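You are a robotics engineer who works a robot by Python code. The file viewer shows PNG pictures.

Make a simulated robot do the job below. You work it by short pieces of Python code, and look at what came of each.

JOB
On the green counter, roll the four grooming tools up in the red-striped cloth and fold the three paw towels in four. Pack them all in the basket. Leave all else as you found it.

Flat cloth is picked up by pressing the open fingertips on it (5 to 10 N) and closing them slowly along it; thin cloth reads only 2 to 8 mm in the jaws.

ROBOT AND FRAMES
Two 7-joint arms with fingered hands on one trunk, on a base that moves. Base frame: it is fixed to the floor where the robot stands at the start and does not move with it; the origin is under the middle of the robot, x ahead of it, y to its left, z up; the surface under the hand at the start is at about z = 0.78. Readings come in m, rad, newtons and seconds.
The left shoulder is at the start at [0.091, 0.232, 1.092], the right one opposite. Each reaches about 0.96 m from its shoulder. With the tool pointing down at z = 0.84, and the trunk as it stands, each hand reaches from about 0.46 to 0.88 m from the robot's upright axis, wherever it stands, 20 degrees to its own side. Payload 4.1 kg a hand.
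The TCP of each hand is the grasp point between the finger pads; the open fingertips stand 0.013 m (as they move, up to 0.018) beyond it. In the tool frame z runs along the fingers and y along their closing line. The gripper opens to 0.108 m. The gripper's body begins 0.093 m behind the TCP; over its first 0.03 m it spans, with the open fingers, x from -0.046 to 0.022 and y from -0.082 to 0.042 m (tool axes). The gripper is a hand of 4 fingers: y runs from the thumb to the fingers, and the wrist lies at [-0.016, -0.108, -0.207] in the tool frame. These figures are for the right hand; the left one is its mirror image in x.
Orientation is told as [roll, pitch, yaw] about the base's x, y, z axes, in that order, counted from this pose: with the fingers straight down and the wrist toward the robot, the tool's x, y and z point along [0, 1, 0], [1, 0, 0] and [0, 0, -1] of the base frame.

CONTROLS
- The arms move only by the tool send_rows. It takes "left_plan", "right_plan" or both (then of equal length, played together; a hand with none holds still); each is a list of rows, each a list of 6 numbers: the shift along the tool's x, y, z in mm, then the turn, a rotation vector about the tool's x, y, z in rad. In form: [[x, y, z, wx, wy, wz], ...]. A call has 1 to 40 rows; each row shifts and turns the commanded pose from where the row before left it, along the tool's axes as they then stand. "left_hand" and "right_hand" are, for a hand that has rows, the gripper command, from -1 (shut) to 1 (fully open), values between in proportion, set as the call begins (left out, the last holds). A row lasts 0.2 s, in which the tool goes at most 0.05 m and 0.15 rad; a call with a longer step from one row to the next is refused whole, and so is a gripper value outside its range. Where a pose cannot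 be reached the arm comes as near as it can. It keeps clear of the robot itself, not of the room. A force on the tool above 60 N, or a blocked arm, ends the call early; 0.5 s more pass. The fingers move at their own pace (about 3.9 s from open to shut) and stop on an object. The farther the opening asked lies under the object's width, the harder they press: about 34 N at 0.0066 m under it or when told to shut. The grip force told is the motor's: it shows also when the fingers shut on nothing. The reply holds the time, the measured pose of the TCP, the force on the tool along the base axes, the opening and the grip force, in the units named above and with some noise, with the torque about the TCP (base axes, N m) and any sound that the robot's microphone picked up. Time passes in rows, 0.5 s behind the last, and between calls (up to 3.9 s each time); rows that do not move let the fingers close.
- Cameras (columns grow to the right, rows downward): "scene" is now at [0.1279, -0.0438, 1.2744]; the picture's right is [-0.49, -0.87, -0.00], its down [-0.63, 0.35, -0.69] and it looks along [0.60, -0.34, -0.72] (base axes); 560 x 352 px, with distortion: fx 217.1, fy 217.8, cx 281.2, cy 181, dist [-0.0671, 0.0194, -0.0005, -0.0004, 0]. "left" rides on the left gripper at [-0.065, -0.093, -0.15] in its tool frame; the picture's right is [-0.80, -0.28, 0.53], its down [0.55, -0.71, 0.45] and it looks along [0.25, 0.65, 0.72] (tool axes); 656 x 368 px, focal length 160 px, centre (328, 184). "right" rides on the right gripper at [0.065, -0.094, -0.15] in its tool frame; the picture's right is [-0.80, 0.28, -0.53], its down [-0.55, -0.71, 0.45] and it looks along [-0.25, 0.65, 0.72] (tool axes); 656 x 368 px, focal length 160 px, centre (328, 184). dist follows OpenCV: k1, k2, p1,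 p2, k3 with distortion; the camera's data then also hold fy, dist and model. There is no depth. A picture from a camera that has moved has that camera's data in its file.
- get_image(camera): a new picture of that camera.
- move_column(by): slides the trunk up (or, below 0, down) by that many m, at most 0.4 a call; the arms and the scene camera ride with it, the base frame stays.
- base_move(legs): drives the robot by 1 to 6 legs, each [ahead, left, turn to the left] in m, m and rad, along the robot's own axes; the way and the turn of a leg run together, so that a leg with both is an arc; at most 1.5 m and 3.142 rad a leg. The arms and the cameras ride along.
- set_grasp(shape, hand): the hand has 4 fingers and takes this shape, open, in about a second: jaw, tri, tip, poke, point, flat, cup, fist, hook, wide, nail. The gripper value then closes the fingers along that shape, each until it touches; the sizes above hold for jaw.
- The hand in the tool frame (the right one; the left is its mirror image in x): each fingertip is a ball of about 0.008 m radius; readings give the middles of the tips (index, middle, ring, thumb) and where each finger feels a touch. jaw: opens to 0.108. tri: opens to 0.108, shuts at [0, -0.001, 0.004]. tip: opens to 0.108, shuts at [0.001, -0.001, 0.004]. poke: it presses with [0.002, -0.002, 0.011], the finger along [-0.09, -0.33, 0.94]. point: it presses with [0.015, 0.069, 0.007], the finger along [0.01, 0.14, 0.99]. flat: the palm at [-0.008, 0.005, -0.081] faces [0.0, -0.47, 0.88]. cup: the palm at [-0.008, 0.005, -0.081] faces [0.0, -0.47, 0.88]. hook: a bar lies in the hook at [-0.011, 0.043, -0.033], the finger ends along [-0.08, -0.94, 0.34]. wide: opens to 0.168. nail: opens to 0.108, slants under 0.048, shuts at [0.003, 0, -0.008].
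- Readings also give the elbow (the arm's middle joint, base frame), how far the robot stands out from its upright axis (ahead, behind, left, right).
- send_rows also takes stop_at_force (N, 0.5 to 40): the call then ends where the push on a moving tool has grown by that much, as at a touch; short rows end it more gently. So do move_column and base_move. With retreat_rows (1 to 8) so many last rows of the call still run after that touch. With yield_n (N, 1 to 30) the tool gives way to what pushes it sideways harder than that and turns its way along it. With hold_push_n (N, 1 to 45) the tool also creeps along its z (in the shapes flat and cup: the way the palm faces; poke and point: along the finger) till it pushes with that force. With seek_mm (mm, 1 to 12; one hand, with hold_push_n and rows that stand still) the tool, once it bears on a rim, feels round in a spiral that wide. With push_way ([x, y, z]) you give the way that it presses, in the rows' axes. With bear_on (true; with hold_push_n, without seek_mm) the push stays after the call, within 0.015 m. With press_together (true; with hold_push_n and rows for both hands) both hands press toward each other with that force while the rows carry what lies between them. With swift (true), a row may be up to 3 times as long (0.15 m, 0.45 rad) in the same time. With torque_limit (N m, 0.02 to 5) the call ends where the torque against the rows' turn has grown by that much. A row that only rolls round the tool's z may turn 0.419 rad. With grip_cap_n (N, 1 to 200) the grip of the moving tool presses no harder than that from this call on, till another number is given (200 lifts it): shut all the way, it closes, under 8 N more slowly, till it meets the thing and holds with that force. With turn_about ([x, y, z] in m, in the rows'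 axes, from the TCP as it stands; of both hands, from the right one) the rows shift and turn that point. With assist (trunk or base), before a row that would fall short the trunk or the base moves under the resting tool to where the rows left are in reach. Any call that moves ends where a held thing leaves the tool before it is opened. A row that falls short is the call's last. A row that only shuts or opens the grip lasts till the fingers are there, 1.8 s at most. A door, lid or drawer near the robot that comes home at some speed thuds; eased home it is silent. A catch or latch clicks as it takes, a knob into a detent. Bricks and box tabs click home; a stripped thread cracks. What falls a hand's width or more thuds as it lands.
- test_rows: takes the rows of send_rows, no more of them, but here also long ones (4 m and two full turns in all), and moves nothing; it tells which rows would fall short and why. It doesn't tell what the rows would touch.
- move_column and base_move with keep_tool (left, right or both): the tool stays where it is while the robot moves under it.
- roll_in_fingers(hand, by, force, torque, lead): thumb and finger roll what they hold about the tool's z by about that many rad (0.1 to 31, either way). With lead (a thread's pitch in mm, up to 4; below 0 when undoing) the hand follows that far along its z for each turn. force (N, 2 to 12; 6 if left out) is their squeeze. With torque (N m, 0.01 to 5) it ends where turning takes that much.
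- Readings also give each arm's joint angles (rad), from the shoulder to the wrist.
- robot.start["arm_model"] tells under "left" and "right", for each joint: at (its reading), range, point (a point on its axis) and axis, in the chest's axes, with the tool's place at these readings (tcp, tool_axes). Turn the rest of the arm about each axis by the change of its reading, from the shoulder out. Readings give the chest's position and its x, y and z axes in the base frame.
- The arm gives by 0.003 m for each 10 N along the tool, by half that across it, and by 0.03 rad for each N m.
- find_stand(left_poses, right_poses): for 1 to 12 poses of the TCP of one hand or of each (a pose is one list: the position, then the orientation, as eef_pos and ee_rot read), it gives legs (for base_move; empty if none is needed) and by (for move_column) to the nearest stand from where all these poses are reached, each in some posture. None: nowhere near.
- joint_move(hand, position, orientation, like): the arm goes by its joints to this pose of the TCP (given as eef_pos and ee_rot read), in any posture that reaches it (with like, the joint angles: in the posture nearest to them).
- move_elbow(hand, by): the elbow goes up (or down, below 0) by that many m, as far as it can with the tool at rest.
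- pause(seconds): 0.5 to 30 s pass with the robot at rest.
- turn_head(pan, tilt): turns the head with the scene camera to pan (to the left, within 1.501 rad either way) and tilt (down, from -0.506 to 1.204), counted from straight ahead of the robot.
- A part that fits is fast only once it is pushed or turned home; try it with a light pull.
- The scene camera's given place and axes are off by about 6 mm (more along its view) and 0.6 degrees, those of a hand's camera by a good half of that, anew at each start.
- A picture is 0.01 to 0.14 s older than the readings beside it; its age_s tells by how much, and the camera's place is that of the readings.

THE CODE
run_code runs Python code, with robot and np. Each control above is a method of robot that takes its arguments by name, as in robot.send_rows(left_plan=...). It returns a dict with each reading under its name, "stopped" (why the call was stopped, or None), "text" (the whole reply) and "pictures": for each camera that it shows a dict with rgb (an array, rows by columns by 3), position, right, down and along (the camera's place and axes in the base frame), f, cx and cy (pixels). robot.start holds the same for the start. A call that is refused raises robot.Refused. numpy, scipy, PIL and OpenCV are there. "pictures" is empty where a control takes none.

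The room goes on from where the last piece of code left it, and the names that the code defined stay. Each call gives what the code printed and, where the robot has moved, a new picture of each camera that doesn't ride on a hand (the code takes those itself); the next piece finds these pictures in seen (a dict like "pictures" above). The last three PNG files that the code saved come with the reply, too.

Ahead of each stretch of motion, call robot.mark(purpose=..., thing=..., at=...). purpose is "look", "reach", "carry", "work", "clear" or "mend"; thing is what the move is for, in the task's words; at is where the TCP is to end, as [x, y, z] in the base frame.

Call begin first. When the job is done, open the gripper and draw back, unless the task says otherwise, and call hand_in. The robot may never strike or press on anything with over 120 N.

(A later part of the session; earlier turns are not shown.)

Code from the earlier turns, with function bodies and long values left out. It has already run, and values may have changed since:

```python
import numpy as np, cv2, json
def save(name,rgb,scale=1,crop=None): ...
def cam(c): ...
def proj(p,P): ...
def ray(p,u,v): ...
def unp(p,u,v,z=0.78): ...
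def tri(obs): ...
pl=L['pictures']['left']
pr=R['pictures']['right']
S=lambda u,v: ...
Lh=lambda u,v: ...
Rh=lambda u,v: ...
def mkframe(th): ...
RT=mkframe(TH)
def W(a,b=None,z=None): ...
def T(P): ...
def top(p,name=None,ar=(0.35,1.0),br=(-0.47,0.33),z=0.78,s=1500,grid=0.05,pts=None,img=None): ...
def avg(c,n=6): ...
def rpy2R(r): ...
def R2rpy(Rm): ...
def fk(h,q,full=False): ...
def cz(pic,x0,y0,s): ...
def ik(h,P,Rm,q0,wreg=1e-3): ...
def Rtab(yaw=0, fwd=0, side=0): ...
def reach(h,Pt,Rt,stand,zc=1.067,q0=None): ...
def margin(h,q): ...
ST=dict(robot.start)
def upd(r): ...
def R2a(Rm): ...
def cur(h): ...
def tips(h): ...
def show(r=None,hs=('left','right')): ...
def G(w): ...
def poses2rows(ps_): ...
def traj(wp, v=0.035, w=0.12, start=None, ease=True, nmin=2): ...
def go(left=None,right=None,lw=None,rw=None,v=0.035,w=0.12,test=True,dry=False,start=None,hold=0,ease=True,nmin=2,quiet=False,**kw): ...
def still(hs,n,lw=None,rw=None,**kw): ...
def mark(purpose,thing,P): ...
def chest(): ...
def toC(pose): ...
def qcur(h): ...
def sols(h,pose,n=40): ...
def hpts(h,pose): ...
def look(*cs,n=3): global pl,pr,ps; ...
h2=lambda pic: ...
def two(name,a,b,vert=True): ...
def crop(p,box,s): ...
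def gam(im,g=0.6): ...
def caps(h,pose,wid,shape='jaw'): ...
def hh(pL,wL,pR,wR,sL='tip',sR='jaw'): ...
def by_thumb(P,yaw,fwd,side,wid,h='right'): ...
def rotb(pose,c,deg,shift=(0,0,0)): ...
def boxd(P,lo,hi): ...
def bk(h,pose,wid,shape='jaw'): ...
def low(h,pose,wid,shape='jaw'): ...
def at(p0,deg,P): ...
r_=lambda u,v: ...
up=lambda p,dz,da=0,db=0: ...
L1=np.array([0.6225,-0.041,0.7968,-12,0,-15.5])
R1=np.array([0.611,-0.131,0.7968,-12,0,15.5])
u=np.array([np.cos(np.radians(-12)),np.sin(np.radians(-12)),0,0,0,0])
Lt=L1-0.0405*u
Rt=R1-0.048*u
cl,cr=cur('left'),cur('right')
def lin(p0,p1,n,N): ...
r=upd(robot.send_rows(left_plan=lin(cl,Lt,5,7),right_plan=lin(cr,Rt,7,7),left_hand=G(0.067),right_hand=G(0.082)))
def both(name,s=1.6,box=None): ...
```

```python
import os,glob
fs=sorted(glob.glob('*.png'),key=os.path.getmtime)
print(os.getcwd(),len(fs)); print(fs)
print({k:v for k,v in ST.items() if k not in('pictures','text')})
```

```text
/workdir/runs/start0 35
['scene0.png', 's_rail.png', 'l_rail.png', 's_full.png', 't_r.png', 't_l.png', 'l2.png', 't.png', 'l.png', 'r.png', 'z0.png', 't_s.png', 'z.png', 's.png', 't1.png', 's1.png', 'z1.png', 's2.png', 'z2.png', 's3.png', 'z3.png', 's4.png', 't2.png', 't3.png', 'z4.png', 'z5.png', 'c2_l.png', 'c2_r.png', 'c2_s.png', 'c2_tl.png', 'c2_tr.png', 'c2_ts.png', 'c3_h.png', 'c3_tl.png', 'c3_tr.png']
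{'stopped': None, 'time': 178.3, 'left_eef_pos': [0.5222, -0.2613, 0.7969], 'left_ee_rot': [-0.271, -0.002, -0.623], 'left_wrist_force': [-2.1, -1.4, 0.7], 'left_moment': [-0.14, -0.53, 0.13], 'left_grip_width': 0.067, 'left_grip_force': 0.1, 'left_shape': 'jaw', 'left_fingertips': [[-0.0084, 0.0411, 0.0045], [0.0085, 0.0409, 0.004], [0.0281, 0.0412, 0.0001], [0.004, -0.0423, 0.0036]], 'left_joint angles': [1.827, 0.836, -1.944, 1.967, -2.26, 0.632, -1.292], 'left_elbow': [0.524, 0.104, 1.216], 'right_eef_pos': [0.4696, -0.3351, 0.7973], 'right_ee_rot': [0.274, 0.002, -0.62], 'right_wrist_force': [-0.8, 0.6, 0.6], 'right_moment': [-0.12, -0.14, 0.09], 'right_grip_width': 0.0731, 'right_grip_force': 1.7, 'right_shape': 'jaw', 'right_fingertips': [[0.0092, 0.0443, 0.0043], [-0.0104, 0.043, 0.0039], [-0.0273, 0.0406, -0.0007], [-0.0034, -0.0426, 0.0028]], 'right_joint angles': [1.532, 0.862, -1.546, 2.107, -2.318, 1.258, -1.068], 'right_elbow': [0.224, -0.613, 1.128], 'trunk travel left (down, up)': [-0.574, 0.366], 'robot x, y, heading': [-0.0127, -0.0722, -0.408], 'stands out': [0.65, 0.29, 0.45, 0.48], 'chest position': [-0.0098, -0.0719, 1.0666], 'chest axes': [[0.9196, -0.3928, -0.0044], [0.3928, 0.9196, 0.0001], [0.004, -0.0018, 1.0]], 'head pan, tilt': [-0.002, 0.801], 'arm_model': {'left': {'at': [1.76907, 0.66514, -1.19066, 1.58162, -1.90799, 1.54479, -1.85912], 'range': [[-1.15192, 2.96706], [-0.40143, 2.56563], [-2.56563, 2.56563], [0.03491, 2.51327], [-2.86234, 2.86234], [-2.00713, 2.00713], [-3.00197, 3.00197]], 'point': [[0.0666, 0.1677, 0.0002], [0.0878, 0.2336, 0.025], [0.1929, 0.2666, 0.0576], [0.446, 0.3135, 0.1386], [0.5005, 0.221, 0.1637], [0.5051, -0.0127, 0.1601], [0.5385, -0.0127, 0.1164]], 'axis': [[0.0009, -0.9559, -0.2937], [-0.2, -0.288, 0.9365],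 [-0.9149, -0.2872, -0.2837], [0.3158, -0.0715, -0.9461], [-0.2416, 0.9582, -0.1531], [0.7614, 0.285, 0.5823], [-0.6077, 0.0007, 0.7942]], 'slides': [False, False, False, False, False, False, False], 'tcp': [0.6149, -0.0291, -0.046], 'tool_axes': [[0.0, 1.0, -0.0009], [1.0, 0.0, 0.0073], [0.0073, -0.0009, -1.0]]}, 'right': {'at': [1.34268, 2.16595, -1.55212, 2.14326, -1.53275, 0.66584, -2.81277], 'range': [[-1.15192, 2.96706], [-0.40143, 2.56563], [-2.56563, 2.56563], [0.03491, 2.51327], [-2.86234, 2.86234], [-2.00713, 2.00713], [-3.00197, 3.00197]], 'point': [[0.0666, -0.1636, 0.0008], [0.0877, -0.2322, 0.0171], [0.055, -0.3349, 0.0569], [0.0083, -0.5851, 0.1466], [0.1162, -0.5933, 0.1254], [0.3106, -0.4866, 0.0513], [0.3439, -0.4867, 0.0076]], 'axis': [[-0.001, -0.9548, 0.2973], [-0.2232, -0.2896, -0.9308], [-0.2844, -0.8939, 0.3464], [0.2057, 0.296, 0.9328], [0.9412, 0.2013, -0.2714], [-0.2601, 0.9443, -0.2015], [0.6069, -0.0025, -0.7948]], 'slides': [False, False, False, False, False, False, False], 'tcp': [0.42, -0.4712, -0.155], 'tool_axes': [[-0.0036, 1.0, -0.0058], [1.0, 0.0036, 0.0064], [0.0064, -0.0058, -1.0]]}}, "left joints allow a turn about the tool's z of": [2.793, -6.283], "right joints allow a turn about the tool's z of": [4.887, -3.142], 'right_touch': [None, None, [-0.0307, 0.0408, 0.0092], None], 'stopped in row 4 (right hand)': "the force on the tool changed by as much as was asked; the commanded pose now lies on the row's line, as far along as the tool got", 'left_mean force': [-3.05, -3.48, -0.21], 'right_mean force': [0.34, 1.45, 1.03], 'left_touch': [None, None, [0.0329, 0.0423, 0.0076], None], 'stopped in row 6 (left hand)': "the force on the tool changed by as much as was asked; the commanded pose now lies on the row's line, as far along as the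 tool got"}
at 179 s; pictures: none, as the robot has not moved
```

View /workdir/runs/start0/t_r.png

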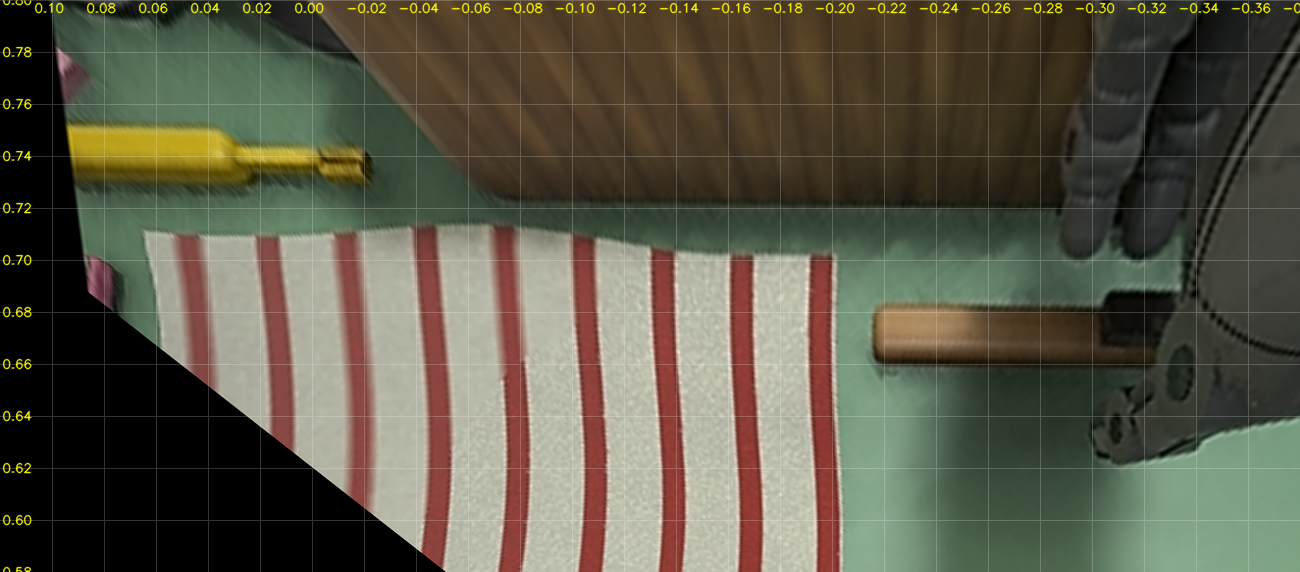

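View /workdir/runs/start0/t.png

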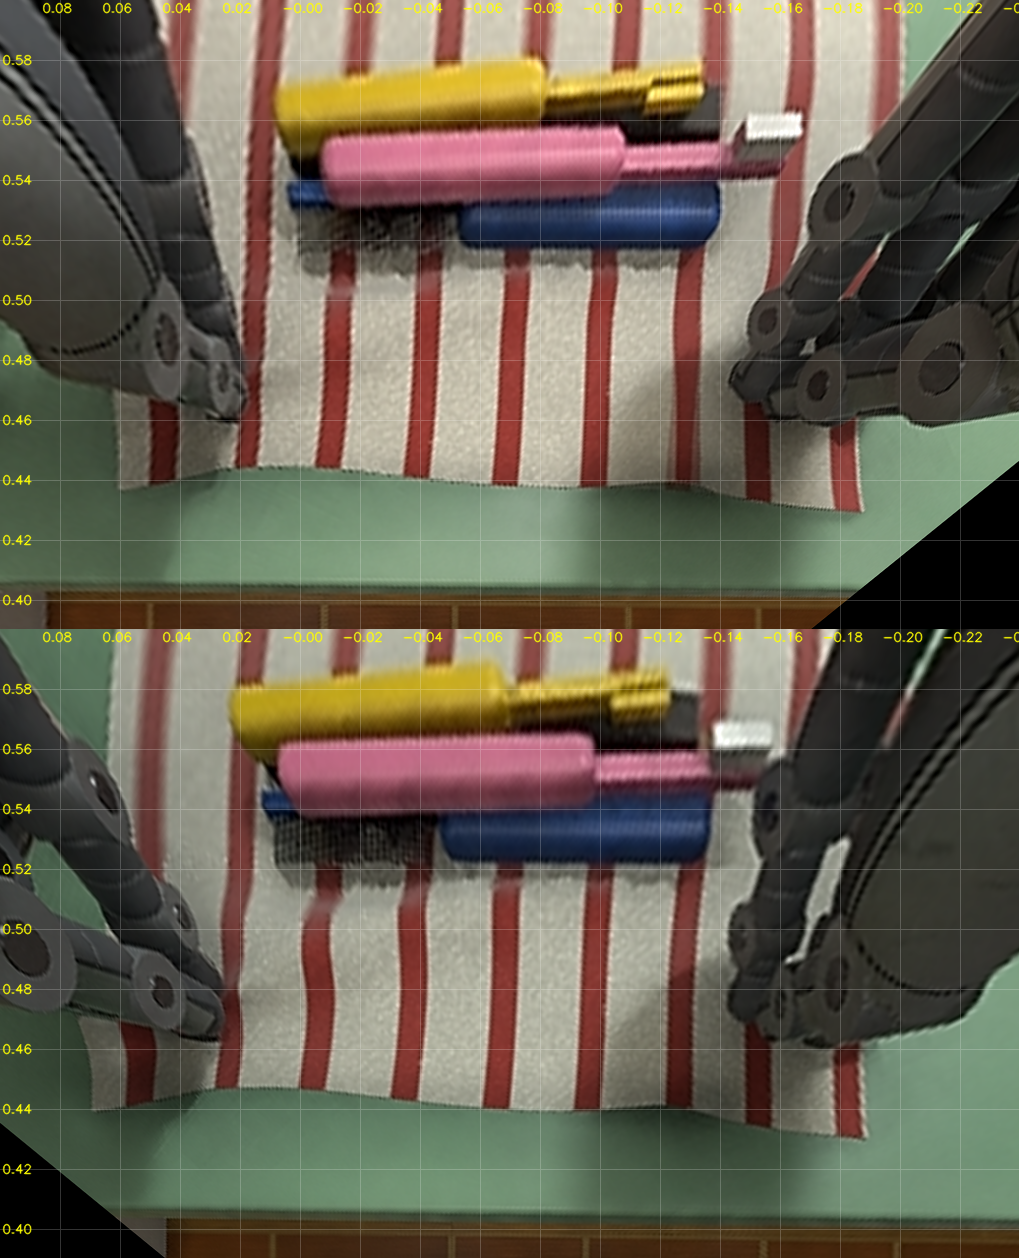

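View /workdir/runs/start0/z0.png

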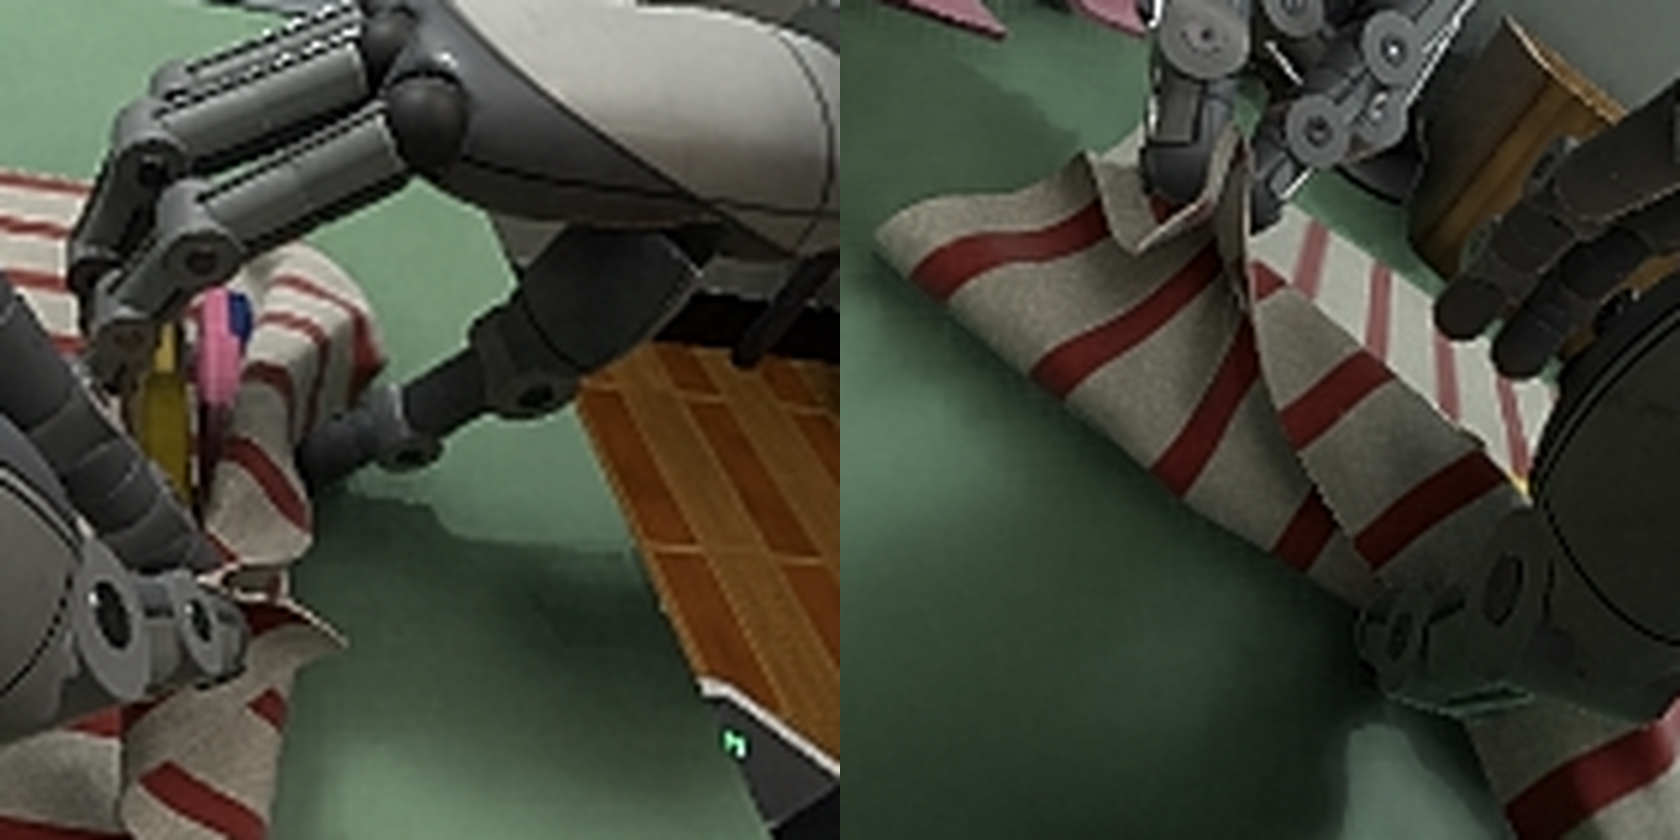

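```python
def tst(h,poses):
    c=cur(h); P=np.array([c]+[np.array(p,float) for p in poses])
    rows=poses2rows(P)
    tr=robot.test_rows(**{h+'_plan':rows}); return tr['text'][:330]
cl,cr=cur('left'),cur('right')
for yaw in (-45,-58,-75,-90,-103,60,77,100,122):
    print('L',yaw,tst('left',[up(cl,0.05,0.02),[0.65,0.01,0.85,yaw/2,0,0],[0.655,0.01,0.83,yaw,0,0],[0.655,0.01,0.795,yaw,0,0]]))
for yaw in (32,45,60,77,-103):
    print('R',yaw,tst('right',[up(cr,0.05,0.02),[0.6,-0.17,0.85,yaw/2,0,0],[0.6,-0.17,0.83,yaw,0,0],[0.6,-0.17,0.795,yaw,0,0]]))
```

```text
L -45 every row is in reach
left fingertips at the last pose, as now bent (base frame): [[0.612, -0.292, 0.791], [0.628, -0.285, 0.791], [0.646, -0.278, 0.794], [0.593, -0.21, 0.792]]
L -58 left hand would fall short: row 3, 4 (row 3: joint 7 at its end (1 is at the shoulder); short by 0.007 m and 0.175 rad; another posture of the arm reaches the last pose; with assist the robot looks for a place from which the rows are in reach)
left fingertips at the last pose, as now bent (base frame): [[0.602, -0.292, 0.791], [
L -75 every row is in reach
left fingertips at the last pose, as now bent (base frame): [[0.59, -0.29, 0.791], [0.608, -0.292, 0.791], [0.627, -0.295, 0.794], [0.615, -0.209, 0.792]]
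L -90 every row is in reach
left fingertips at the last pose, as now bent (base frame): [[0.58, -0.284, 0.791], [0.597, -0.292, 0.791], [0.614, -0.299, 0.794], [0.625, -0.213, 0.792]]
L -103 every row is in reach
left fingertips at the last pose, as now bent (base frame): [[0.573, -0.278, 0.791], [0.588, -0.289, 0.791], [0.603, -0.3, 0.794], [0.633, -0.219, 0.792]]
L 60 every row is in reach
left fingertips at the last pose, as now bent (base frame): [[0.643, -0.233, 0.791], [0.632, -0.218, 0.791], [0.621, -0.203, 0.794], [0.569, -0.272, 0.792]]
L 77 every row is in reach
left fingertips at the last pose, as now bent (base frame): [[0.636, -0.222, 0.791], [0.622, -0.212, 0.791], [0.606, -0.201, 0.794], [0.577, -0.282, 0.792]]
L 100 every row is in reach
left fingertips at the last pose, as now bent (base frame): [[0.623, -0.212, 0.791], [0.605, -0.208, 0.791], [0.587, -0.204, 0.794], [0.591, -0.29, 0.792]]
L 122 every row is in reach
left fingertips at the last pose, as now bent (base frame): [[0.607, -0.208, 0.791], [0.59, -0.211, 0.791], [0.571, -0.214, 0.794], [0.607, -0.292, 0.792]]
R 32 every row is in reach
right fingertips at the last pose, as now bent (base frame): [[0.525, -0.378, 0.79], [0.526, -0.397, 0.791], [0.526, -0.415, 0.795], [0.442, -0.404, 0.791]]
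R 45 every row is in reach
right fingertips at the last pose, as now bent (base frame): [[0.521, -0.369, 0.789], [0.526, -0.388, 0.791], [0.529, -0.405, 0.795], [0.446, -0.413, 0.791]]
R 60 every row is in reach
right fingertips at the last pose, as now bent (base frame): [[0.513, -0.36, 0.789], [0.523, -0.377, 0.79], [0.53, -0.392, 0.795], [0.452, -0.422, 0.791]]
R 77 every row is in reach
right fingertips at the last pose, as now bent (base frame): [[0.502, -0.353, 0.789], [0.516, -0.366, 0.79], [0.528, -0.378, 0.795], [0.461, -0.43, 0.791]]
R -103 every row is in reach
right fingertips at the last pose, as now bent (base frame): [[0.464, -0.435, 0.789], [0.45, -0.422, 0.79], [0.438, -0.409, 0.794], [0.505, -0.358, 0.791]]
at 179 s; pictures: scene
```

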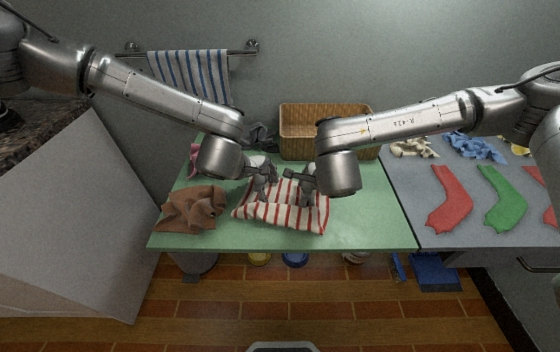

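```python
import linecache
ks=[k for k in linecache.cache if k.startswith('code')]
ks=sorted(ks,key=lambda k:int(k[4:]))
print(ks[0],ks[-1])
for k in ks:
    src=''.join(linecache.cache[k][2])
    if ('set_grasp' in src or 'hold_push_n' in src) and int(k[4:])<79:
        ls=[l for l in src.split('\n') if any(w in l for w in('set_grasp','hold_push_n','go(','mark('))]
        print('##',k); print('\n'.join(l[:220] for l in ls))
```

```text
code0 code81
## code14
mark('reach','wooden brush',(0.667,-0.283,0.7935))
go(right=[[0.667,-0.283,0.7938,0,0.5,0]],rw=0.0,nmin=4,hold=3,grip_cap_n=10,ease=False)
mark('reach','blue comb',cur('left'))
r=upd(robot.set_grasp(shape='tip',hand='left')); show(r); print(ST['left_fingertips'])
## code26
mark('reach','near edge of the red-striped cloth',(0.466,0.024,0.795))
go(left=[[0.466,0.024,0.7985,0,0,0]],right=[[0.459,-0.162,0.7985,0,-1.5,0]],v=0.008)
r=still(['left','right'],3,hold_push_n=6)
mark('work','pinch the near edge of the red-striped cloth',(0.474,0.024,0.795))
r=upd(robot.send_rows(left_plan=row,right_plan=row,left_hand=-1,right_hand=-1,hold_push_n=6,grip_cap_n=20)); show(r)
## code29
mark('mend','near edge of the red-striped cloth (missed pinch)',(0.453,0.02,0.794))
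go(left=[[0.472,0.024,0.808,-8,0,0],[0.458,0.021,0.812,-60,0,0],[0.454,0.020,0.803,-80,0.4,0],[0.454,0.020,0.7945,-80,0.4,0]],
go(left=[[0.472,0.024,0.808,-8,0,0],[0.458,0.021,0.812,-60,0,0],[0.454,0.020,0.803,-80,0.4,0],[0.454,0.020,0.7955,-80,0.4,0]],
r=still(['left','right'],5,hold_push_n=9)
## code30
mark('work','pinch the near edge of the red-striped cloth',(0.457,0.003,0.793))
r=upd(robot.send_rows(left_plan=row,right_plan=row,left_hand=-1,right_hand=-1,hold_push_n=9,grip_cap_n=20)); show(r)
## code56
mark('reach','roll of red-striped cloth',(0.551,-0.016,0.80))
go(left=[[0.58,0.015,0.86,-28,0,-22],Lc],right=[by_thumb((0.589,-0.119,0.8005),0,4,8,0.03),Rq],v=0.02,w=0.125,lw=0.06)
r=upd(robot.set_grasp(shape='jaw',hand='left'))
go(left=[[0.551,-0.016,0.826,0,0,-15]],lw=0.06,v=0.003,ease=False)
at 179 s; pictures: none, as the robot has not moved
```

```python
cl,cr=cur('left'),cur('right')
def P_(*x): return np.array(x,float)
Lh=P_(0.652,0.008,0.825,-103,0,0); Rh=P_(0.598,-0.168,0.825,77,0,0)
for name,L in {'A':[up(cl,0.005,0.008),[0.61,-0.025,0.83,-20,0,-12],[0.645,0.005,0.84,-70,0,0],Lh],
               'B':[up(cl,0.005,0.008),[0.61,-0.025,0.83,-20,5,-15],[0.645,0.005,0.84,-60,25,0],Lh],
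               'C':[up(cl,0.005,0.008),[0.61,-0.025,0.83,-20,5,-15],[0.645,0.005,0.84,-50,10,-20],Lh],
               'D':[up(cl,0.005,0.008),[0.61,-0.025,0.83,-5,0,-12],[0.645,0.005,0.84,40,0,0],[*Lh[:3],77,0,0]]}.items():
    print(name); go(left=L,dry=True,v=0.02)
go(right=[up(cr,0.005,0.008),[0.58,-0.14,0.83,0,0,12],[0.595,-0.165,0.84,50,0,0],Rh],dry=True,v=0.02)
s=sols('left',Lh,30); print(s.round(2)[::3])
s=sols('right',Rh,30); print(s.round(2)[::3])
```

```text
A
16 rows: every row is in reach
left fingertips at the last pose, as now bent (base frame): [[0.57, -0.279, 0.821], [0.584, -0.289, 0.821], [0.6, -0.3, 0.824], [0.629, -0.219, 0.822]]
B
18 rows: every row is in reach
left fingertips at the last pose, as now bent (base frame): [[0.57, -0.279, 0.821], [0.585, -0.289, 0.821], [0.6, -0.3, 0.824], [0.63, -0.219, 0.822]]
C
17 rows: every row is in reach
left fingertips at the last pose, as now bent (base frame): [[0.57, -0.279, 0.821], [0.585, -0.289, 0.821], [0.6, -0.3, 0.824], [0.629, -0.219, 0.822]]
D
16 rows: every row is in reach
left fingertips at the last pose, as now bent (base frame): [[0.633, -0.223, 0.821], [0.618, -0.212, 0.821], [0.603, -0.201, 0.824], [0.573, -0.282, 0.822]]
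16 rows: every row is in reach
right fingertips at the last pose, as now bent (base frame): [[0.501, -0.35, 0.82], [0.515, -0.363, 0.821], [0.527, -0.376, 0.825], [0.46, -0.427, 0.822]]
[[ 2.07  0.44 -2.56  1.28 -2.67 -0.93 -1.94  0.45  0.15  1.26]
 [ 2.04  0.52 -2.42  1.33 -2.86 -0.87 -1.82  0.45  0.18  1.26]
 [ 1.6   0.84 -1.59  1.56  2.33 -0.91 -1.07  0.45  0.32  1.15]
 [ 0.93  0.46 -0.44  1.6   1.47 -1.72 -0.78  0.42  0.28  0.9 ]
 [ 1.57  0.82 -1.83  1.29 -0.53  0.95  1.63  0.45  0.32  1.13]
 [ 1.17  0.7  -1.    1.19 -1.24  1.34  1.93  0.44  0.33  0.99]
 [ 2.03 -0.25  2.57  1.6   1.65  1.66  0.46  0.42 -0.05  1.16]]
[[ 2.19  0.63 -2.56  1.71 -2.5  -0.45 -1.84  0.42 -0.34  1.31]
 [ 2.17  0.67 -2.5   1.73 -2.63 -0.41 -1.73  0.42 -0.36  1.31]
 [ 1.64  1.07 -1.77  2.05  1.76 -0.49 -0.18  0.4  -0.53  1.18]
 [ 0.86  0.82 -0.69  2.04  1.4  -1.29 -0.17  0.38 -0.53  0.93]
 [ 2.06 -0.4   2.37  1.65 -1.17 -1.67 -2.18  0.39 -0.04  1.15]
 [ 0.97  0.88 -0.82  1.63 -1.53  1.17  2.58  0.39 -0.54  0.97]
 [ 2.1  -0.4   2.57  2.03  1.96  1.66  0.58  0.38 -0.03  1.15]]
at 179 s; pictures: scene
```

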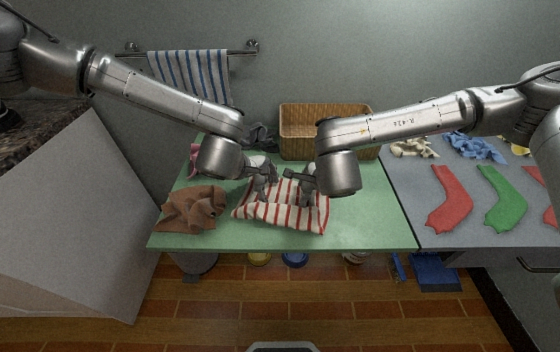

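```python
def chain(segs):
    # segs: list of dict(left=[..],right=[..],v=,w=) ; returns test text
    st={h:cur(h) for h in ('left','right')}; R={'left':[],'right':[]}; outs=[]
    for s in segs:
        wp={h:s[h] for h in ('left','right') if h in s}
        rows,out=traj(wp,s.get('v',0.045),s.get('w',0.14),st,False,1)
        n=len(next(iter(rows.values())))
        for h in R:
            R[h]+=rows.get(h,[[0.]*6]*n)
            if h in out: st[h]=out[h][-1]
        outs.append(out)
    used=[h for h in R if any(h in s for s in segs)]
    N=len(R[used[0]])
    if N>40: return 'too long %d'%N,outs
    return str(N)+' '+robot.test_rows(**{h+'_plan':R[h] for h in used})['text'].split('\nleft fingertips')[0].split('\nright fingertips')[0][:500],outs
uu=np.array([np.cos(np.radians(-13)),np.sin(np.radians(-13))])
def wrap(P0,L,lean,sg,H=0.025,Wd=0.055):
    # involute over heap; P0 pinch pose on the counter; L distance to heap front
    o=[]
    def pt(s,z,f): return P_(*(P0[:2]+uu*(s-L)),0.783+z,P0[3],0,sg*lean*f)
    o.append(pt(L*np.cos(0.6),L*np.sin(0.6),0.12)); o.append(pt(L*np.cos(1.15),L*np.sin(1.15)*0.97,0.3))
    r=L-H
    o.append(pt(r*np.cos(1.9),H+r*np.sin(1.9)*0.95,0.55)); o.append(pt(r*np.cos(2.6),H+r*np.sin(2.6),0.8)); o.append(pt(-r,H,0.95)); o.append(pt(-r+0.005,0.015,1))
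    return o
Lp=P_(0.648,-0.01,0.7935,-103,0,0); Rp=P_(0.602,-0.15,0.7935,77,0,0)
s1=dict(left=[up(cl,0.005,0.008),[0.61,-0.025,0.83,-20,0,-12],[0.645,0.005,0.84,-70,0,0],Lh],right=[up(cr,0.005,0.008),[0.58,-0.14,0.83,0,0,12],[0.595,-0.165,0.84,50,0,0],Rh])
for lean in (0,30,45,60,75):
    t,o=chain([s1,dict(left=[Lp],right=[Rp]),dict(left=wrap(Lp,0.112,lean,1),right=wrap(Rp,0.095,lean,-1),v=0.03)])
    print(lean,t)
print([hh(a,0.045,b,0.045,'jaw','jaw') for a,b in zip(o[0]['left'],o[0]['right'])])
print([hh(a,0.0,b,0.0,'jaw','jaw') for a,b in zip(o[2]['left'],o[2]['right'])])
print([(bk('left',a,0.045),bk('right',b,0.045)) for a,b in zip(o[0]['left'],o[0]['right'])][-3:])
```

```text
0 27 every row is in reach
30 27 every row is in reach
45 27 right hand would fall short: row 25, 26, 27 (row 25: joint 4 at its end (1 is at the shoulder); short by 0.009 m and 0.035 rad; the last pose is in reach with the trunk moved by 0.05 m; with assist the robot looks for a place from which the rows are in reach)
60 27 left hand would fall short: row 25, 26, 27 (row 25: joint 4, 7 at its end (1 is at the shoulder); short by 0.004 m and 0.017 rad; another posture of the arm reaches the last pose; with assist the robot looks for a place from which the rows are in reach)
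right hand would fall short: row 24, 25, 26, 27 (row 24: joint 4 at its end (1 is at the shoulder); short by 0.009 m and 0.052 rad; the last pose is in reach with the trunk moved by 0.05 m; with assist the robot looks for a place from which the r
75 27 left hand would fall short: row 24, 25, 26, 27 (row 24: joint 4, 7 at its end (1 is at the shoulder); short by 0.004 m and 0.017 rad; another posture of the arm reaches the last pose; with assist the robot looks for a place from which the rows are in reach)
right hand would fall short: row 23, 24, 25, 26, 27 (row 23: joint 4 at its end (1 is at the shoulder); short by 0.008 m and 0.052 rad; another posture of the arm reaches the last pose; with assist the robot looks for a place from which the r
[(np.float64(0.0101), np.int64(17), np.int64(17)), (np.float64(0.021), np.int64(17), np.int64(17)), (np.float64(0.0478), np.int64(17), np.int64(17)), (np.float64(0.0679), np.int64(17), np.int64(17)), (np.float64(0.0776), np.int64(1), np.int64(0)), (np.float64(0.0752), np.int64(0), np.int64(0)), (np.float64(0.0728), np.int64(0), np.int64(0)), (np.float64(0.0707), np.int64(0), np.int64(0)), (np.float64(0.069), np.int64(0), np.int64(0)), (np.float64(0.0676), np.int64(0), np.int64(0)), (np.float64(0.0664), np.int64(0), np.int64(0)), (np.float64(0.0655), np.int64(0), np.int64(0)), (np.float64(0.0654), np.int64(0), np.int64(0)), (np.float64(0.066), np.int64(0), np.int64(0)), (np.float64(0.0671), np.int64(0), np.int64(0)), (np.float64(0.0678), np.int64(4), np.int64(8))]
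[(np.float64(0.0614), np.int64(3), np.int64(7)), (np.float64(0.0616), np.int64(3), np.int64(7)), (np.float64(0.0619), np.int64(11), np.int64(11)), (np.float64(0.062), np.int64(3), np.int64(3)), (np.float64(0.0621), np.int64(3), np.int64(3)), (np.float64(0.062), np.int64(3), np.int64(3)), (np.float64(0.0623), np.int64(3), np.int64(3)), (np.float64(0.0627), np.int64(3), np.int64(3)), (np.float64(0.0629), np.int64(3), np.int64(3)), (np.float64(0.063), np.int64(3), np.int64(3)), (np.float64(0.063), np.int64(3), np.int64(3)), (np.float64(0.0631), np.int64(11), np.int64(11))]
[(0.0379, 0.0703), (0.0405, 0.0715), (0.0432, 0.0713)]
at 179 s; pictures: scene
```

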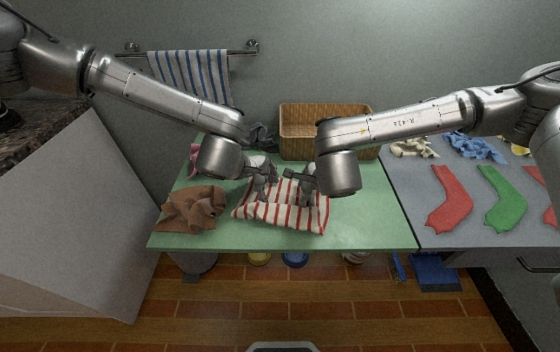

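```python
Lh=P_(0.652,0.004,0.822,-103,0,0); Rh=P_(0.596,-0.165,0.822,77,0,0)
mark('reach','far corners of the red-striped cloth',Rh)
go(left=[up(cl,0.006,0.008),[0.61,-0.025,0.83,-20,0,-12],[0.645,0.002,0.835,-70,0,0],Lh],right=[up(cr,0.006,0.008),[0.585,-0.138,0.83,0,0,12],[0.595,-0.162,0.835,50,0,0],Rh],v=[0.008,0.02,0.02,0.02],w=0.135,lw=0.044,rw=0.044)
look('left','right','scene',n=3)
both('c4_h.png',2)
top(pl,'c4_tl.png',(0.42,0.72),(-0.30,0.10),0.785,2200,0.02)
top(pr,'c4_tr.png',(0.42,0.72),(-0.30,0.10),0.785,2200,0.02)
```

```text
t 180.7 stopped: stopped in row 4 (right hand): the held thing left the tool; the commanded pose is now the measured one
  >> left joints allow a turn about the tool's z of: [2.793, -6.283] | right joints allow a turn about the tool's z of: [6.283, -2.967] | stopped in row 4 (right hand): the held thing left the tool; the commanded pose is now the measured one
  left [ 0.601 -0.029  0.817] [-14.8   0.2 -14.5] F [-1.1 -2.4  0. ] w 0.045 gf 0.0 q [ 1.97  0.79 -2.1   1.9  -2.17  0.47 -1.32]
  right [ 0.579 -0.128  0.816] [-7.1 -0.  14.2] F [-0.6  1.2  0.7] w 0.0493 gf 0.0 q [ 1.87  0.83 -1.92  2.06 -2.23  0.94 -0.99]
at 181 s; pictures: scene, c4_h.png, c4_tl.png, c4_tr.png
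```

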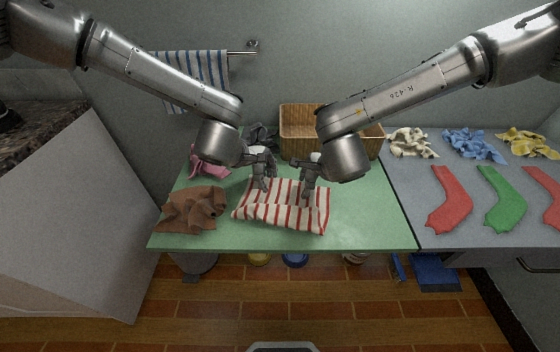

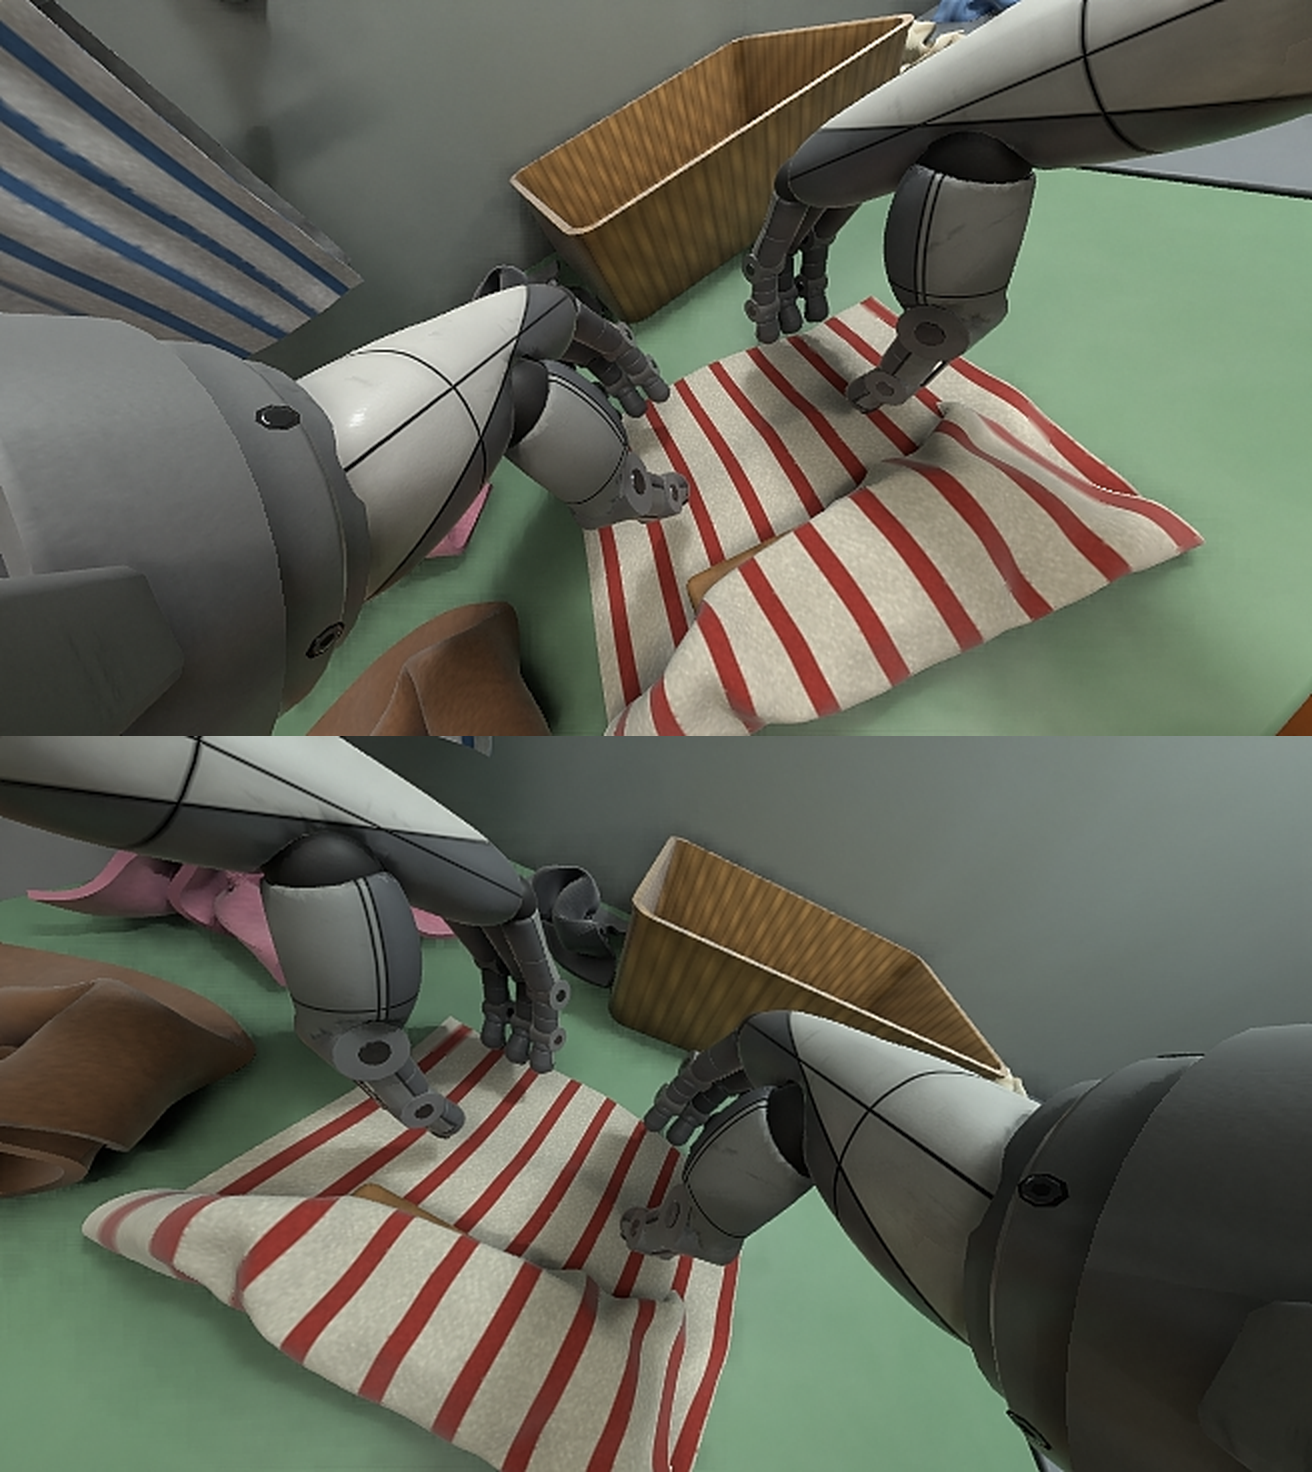

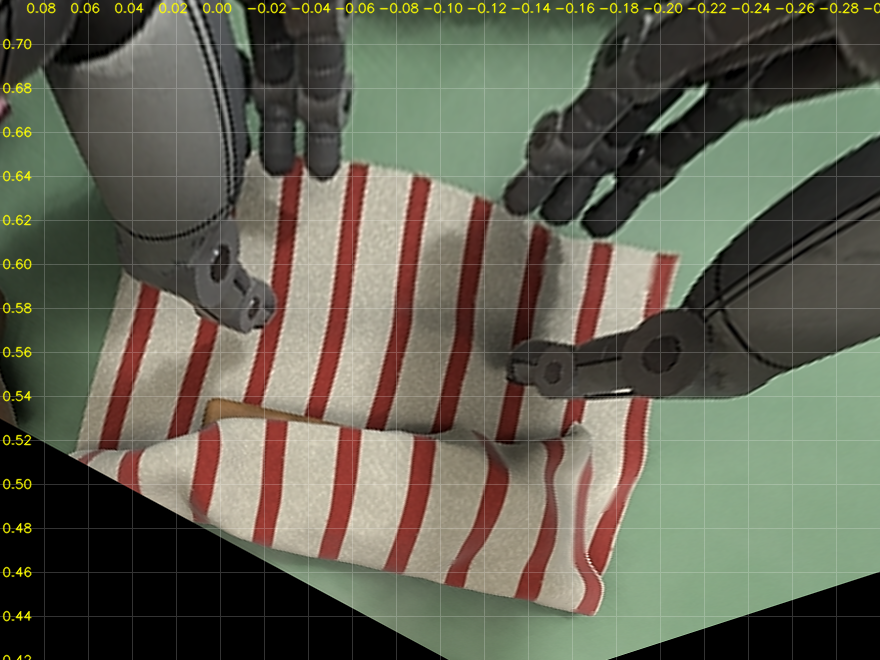

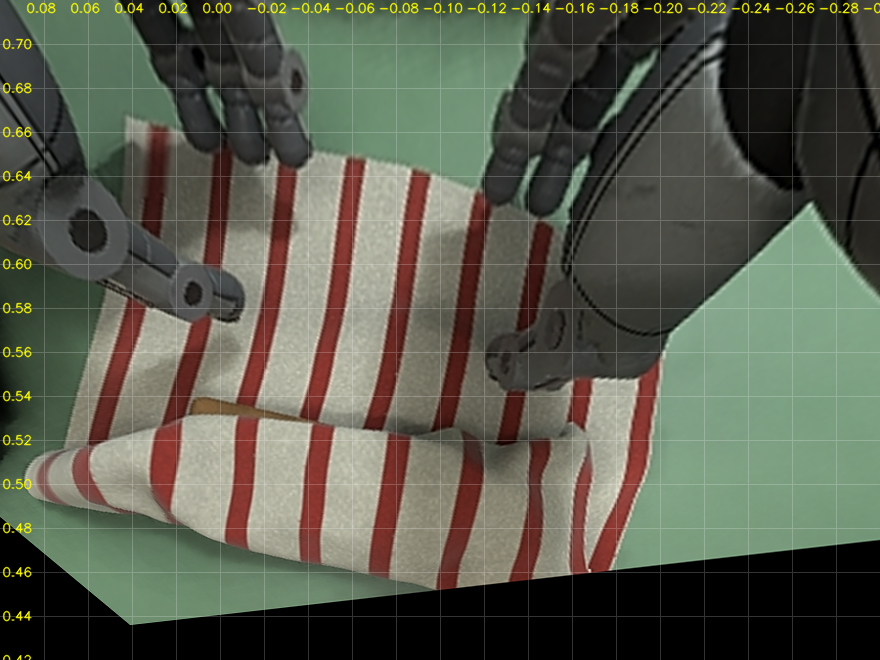

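```python
print(T(np.array(pl['position'])),T(np.array(pr['position'])))
import cv2
def stripes_at(p,a_,br,z):
    bs=np.arange(br[0],br[1],0.0005)
    P=np.c_[np.full_like(bs,a_),bs,np.full_like(bs,z)]
    uv=np.array([proj(p,x) for x in P]).reshape(-1,2)
    im=p['rgb'].astype(np.float32)
    v=cv2.remap(im,uv[:,0].astype(np.float32)[None],uv[:,1].astype(np.float32)[None],cv2.INTER_LINEAR)[0]
    red=(v[:,0]-v[:,1])/(v[:,0]+v[:,1]+1)
    return bs,red
for a_ in (0.60,0.56,0.52,0.51,0.50,0.49,0.48,0.47,0.46):
    out=[]
    for b0 in (0.03,0.0,-0.03,-0.06,-0.09,-0.12,-0.15):
        best=None
        for z in np.arange(0.778,0.82,0.001):
            _,r1=stripes_at(pl,a_,(b0-0.018,b0+0.018),z); _,r2=stripes_at(pr,a_,(b0-0.018,b0+0.018),z)
            c=np.corrcoef(r1,r2)[0,1]
            if best is None or c>best[0]: best=(c,z)
        out.append('%.3f(%.1f)'%(best[1],best[0]))
    print(a_,out)
```

```text
[ 0.503 -0.03   0.978] [ 0.49  -0.09   0.979]
numpy/lib/_function_base_impl.py:3065: RuntimeWarning: invalid value encountered in divide
  c /= stddev[:, None]
numpy/lib/_function_base_impl.py:3066: RuntimeWarning: invalid value encountered in divide
  c /= stddev[None, :]
0.6 ['0.778(nan)', '0.778(nan)', '0.778(nan)', '0.819(0.9)', '0.816(0.9)', '0.800(1.0)', '0.813(0.3)']
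0.56 ['0.778(nan)', '0.778(nan)', '0.778(nan)', '0.778(nan)', '0.794(0.7)', '0.785(0.9)', '0.805(1.0)']
0.52 ['0.778(nan)', '0.778(nan)', '0.778(nan)', '0.778(nan)', '0.778(nan)', '0.790(0.4)', '0.807(0.9)']
0.51 ['0.778(nan)', '0.778(nan)', '0.778(nan)', '0.778(nan)', '0.778(nan)', '0.809(0.5)', '0.814(1.0)']
0.5 ['0.778(nan)', '0.778(nan)', '0.778(nan)', '0.778(nan)', '0.778(nan)', '0.781(-0.0)', '0.800(0.9)']
0.49 ['0.778(nan)', '0.778(nan)', '0.778(nan)', '0.778(nan)', '0.778(nan)', '0.778(nan)', '0.806(0.7)']
0.48 ['0.778(nan)', '0.778(nan)', '0.778(nan)', '0.778(nan)', '0.778(nan)', '0.778(nan)', '0.816(0.8)']
0.47 ['0.778(nan)', '0.778(nan)', '0.778(nan)', '0.778(nan)', '0.778(nan)', '0.778(nan)', '0.778(0.2)']
0.46 ['0.778(nan)', '0.778(nan)', '0.778(nan)', '0.778(nan)', '0.778(nan)', '0.778(nan)', '0.778(nan)']
at 181 s; pictures: none, as the robot has not moved
```

```python
def pj(p,P): return proj(p,np.asarray(P,float)@RT.T)
def stripes_at(p,a_,br,z):
    bs=np.arange(br[0],br[1],0.0005)
    P=np.c_[np.full_like(bs,a_),bs,np.full_like(bs,z)]
    uv=pj(p,P)
    im=p['rgb'].astype(np.float32)
    v=cv2.remap(im,uv[:,0].astype(np.float32)[None],uv[:,1].astype(np.float32)[None],cv2.INTER_LINEAR)[0]
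    red=(v[:,0]-v[:,1])/(v[:,0]+v[:,1]+1)
    return bs,red
for a_ in (0.61,0.55,0.53,0.52,0.51,0.50,0.49,0.48,0.47,0.46):
    out=[]
    for b0 in (0.03,0.0,-0.03,-0.06,-0.09,-0.12,-0.15):
        best=None
        for z in np.arange(0.775,0.83,0.001):
            _,r1=stripes_at(pl,a_,(b0-0.018,b0+0.018),z); _,r2=stripes_at(pr,a_,(b0-0.018,b0+0.018),z)
            c=np.nan_to_num(np.corrcoef(r1,r2+1e-9*np.arange(len(r2)))[0,1]) if r1.std()>0 else 0
            if best is None or c>best[0]: best=(c,z)
        out.append('%.3f(%.2f)'%(best[1],best[0]))
    print(a_,' '.join(out))
```

```text
0.61 0.801(0.32) 0.817(0.70) 0.793(1.00) 0.790(1.00) 0.787(1.00) 0.785(1.00) 0.783(1.00)
0.55 0.800(0.99) 0.795(0.98) 0.793(0.99) 0.791(0.97) 0.787(0.99) 0.785(0.99) 0.798(0.47)
0.53 0.799(0.96) 0.796(0.97) 0.792(0.92) 0.789(0.98) 0.785(0.98) 0.783(0.98) 0.780(0.96)
0.52 0.802(0.78) 0.828(0.27) 0.821(1.00) 0.813(0.63) 0.805(0.40) 0.782(0.92) 0.781(0.52)
0.51 0.829(0.34) 0.829(0.86) 0.820(1.00) 0.819(0.97) 0.817(0.99) 0.810(0.80) 0.804(0.91)
0.5 0.829(0.17) 0.829(0.95) 0.820(0.99) 0.820(0.97) 0.817(0.99) 0.816(0.84) 0.787(0.46)
0.49 0.803(0.76) 0.826(0.86) 0.819(1.00) 0.818(0.98) 0.815(0.98) 0.812(0.83) 0.827(0.15)
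0.48 0.776(0.00) 0.817(0.67) 0.817(0.95) 0.814(0.99) 0.812(0.96) 0.807(0.94) 0.799(0.08)
0.47 0.775(0.00) 0.803(0.00) 0.801(0.80) 0.804(0.79) 0.805(0.89) 0.801(0.99) 0.796(0.46)
0.46 0.775(0.00) 0.775(0.00) 0.829(0.04) 0.811(0.88) 0.797(0.93) 0.797(0.99) 0.797(0.78)
at 181 s; pictures: none, as the robot has not moved
```

```python
Lp=P_(0.648,0.005,0.7955,-103,0.3,0); Rp=P_(0.599,-0.1675,0.7955,77,0.0,0)
mark('reach','far corners of the red-striped cloth',Rp)
s1=dict(left=[[0.612,-0.022,0.83,-25,0,-11],[0.642,0.002,0.828,-70,0,0],up(Lp,0.016),Lp],right=[[0.585,-0.138,0.828,4,0,11],[0.596,-0.162,0.826,50,0,0],up(Rp,0.016),Rp])
t,o=chain([s1,dict(left=wrap(Lp,0.112,30,1),right=wrap(Rp,0.095,30,-1),v=0.03)]); print(t)
assert 'every row' in t
go(**s1,v=[0.02,0.02,0.02,0.008],w=0.135,lw=0.044,rw=0.044)
look('left','right','scene',n=3)
both('c5_h.png',2)
print(tips('left'));print(tips('right'))
```

```text
26 every row is in reach
t 185.0 stopped: None
  >> left joints allow a turn about the tool's z of: [0.698, -6.283] | right joints allow a turn about the tool's z of: [6.283, -1.047]
  left [0.648 0.004 0.796] [-102.9    0.2    0. ] F [-0.8 -0.4 -0.8] w 0.0446 gf 0.0 q [ 2.01  0.48 -2.48  1.32 -2.77 -0.84 -1.91]
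  right [ 0.598 -0.168  0.796] [76.9 -0.   0.1] F [-0.7  0.1  0.5] w 0.0454 gf 0.0 q [ 2.12  0.63 -2.53  1.7  -2.49 -0.41 -1.89]
[[ 0.632 -0.023  0.791]
 [ 0.651 -0.027  0.792]
 [ 0.669 -0.031  0.796]
 [ 0.658  0.033  0.793]]
[[ 0.598 -0.136  0.79 ]
 [ 0.615 -0.14   0.791]
 [ 0.632 -0.145  0.796]
 [ 0.595 -0.197  0.793]]
at 185 s; pictures: scene, c5_h.png
```

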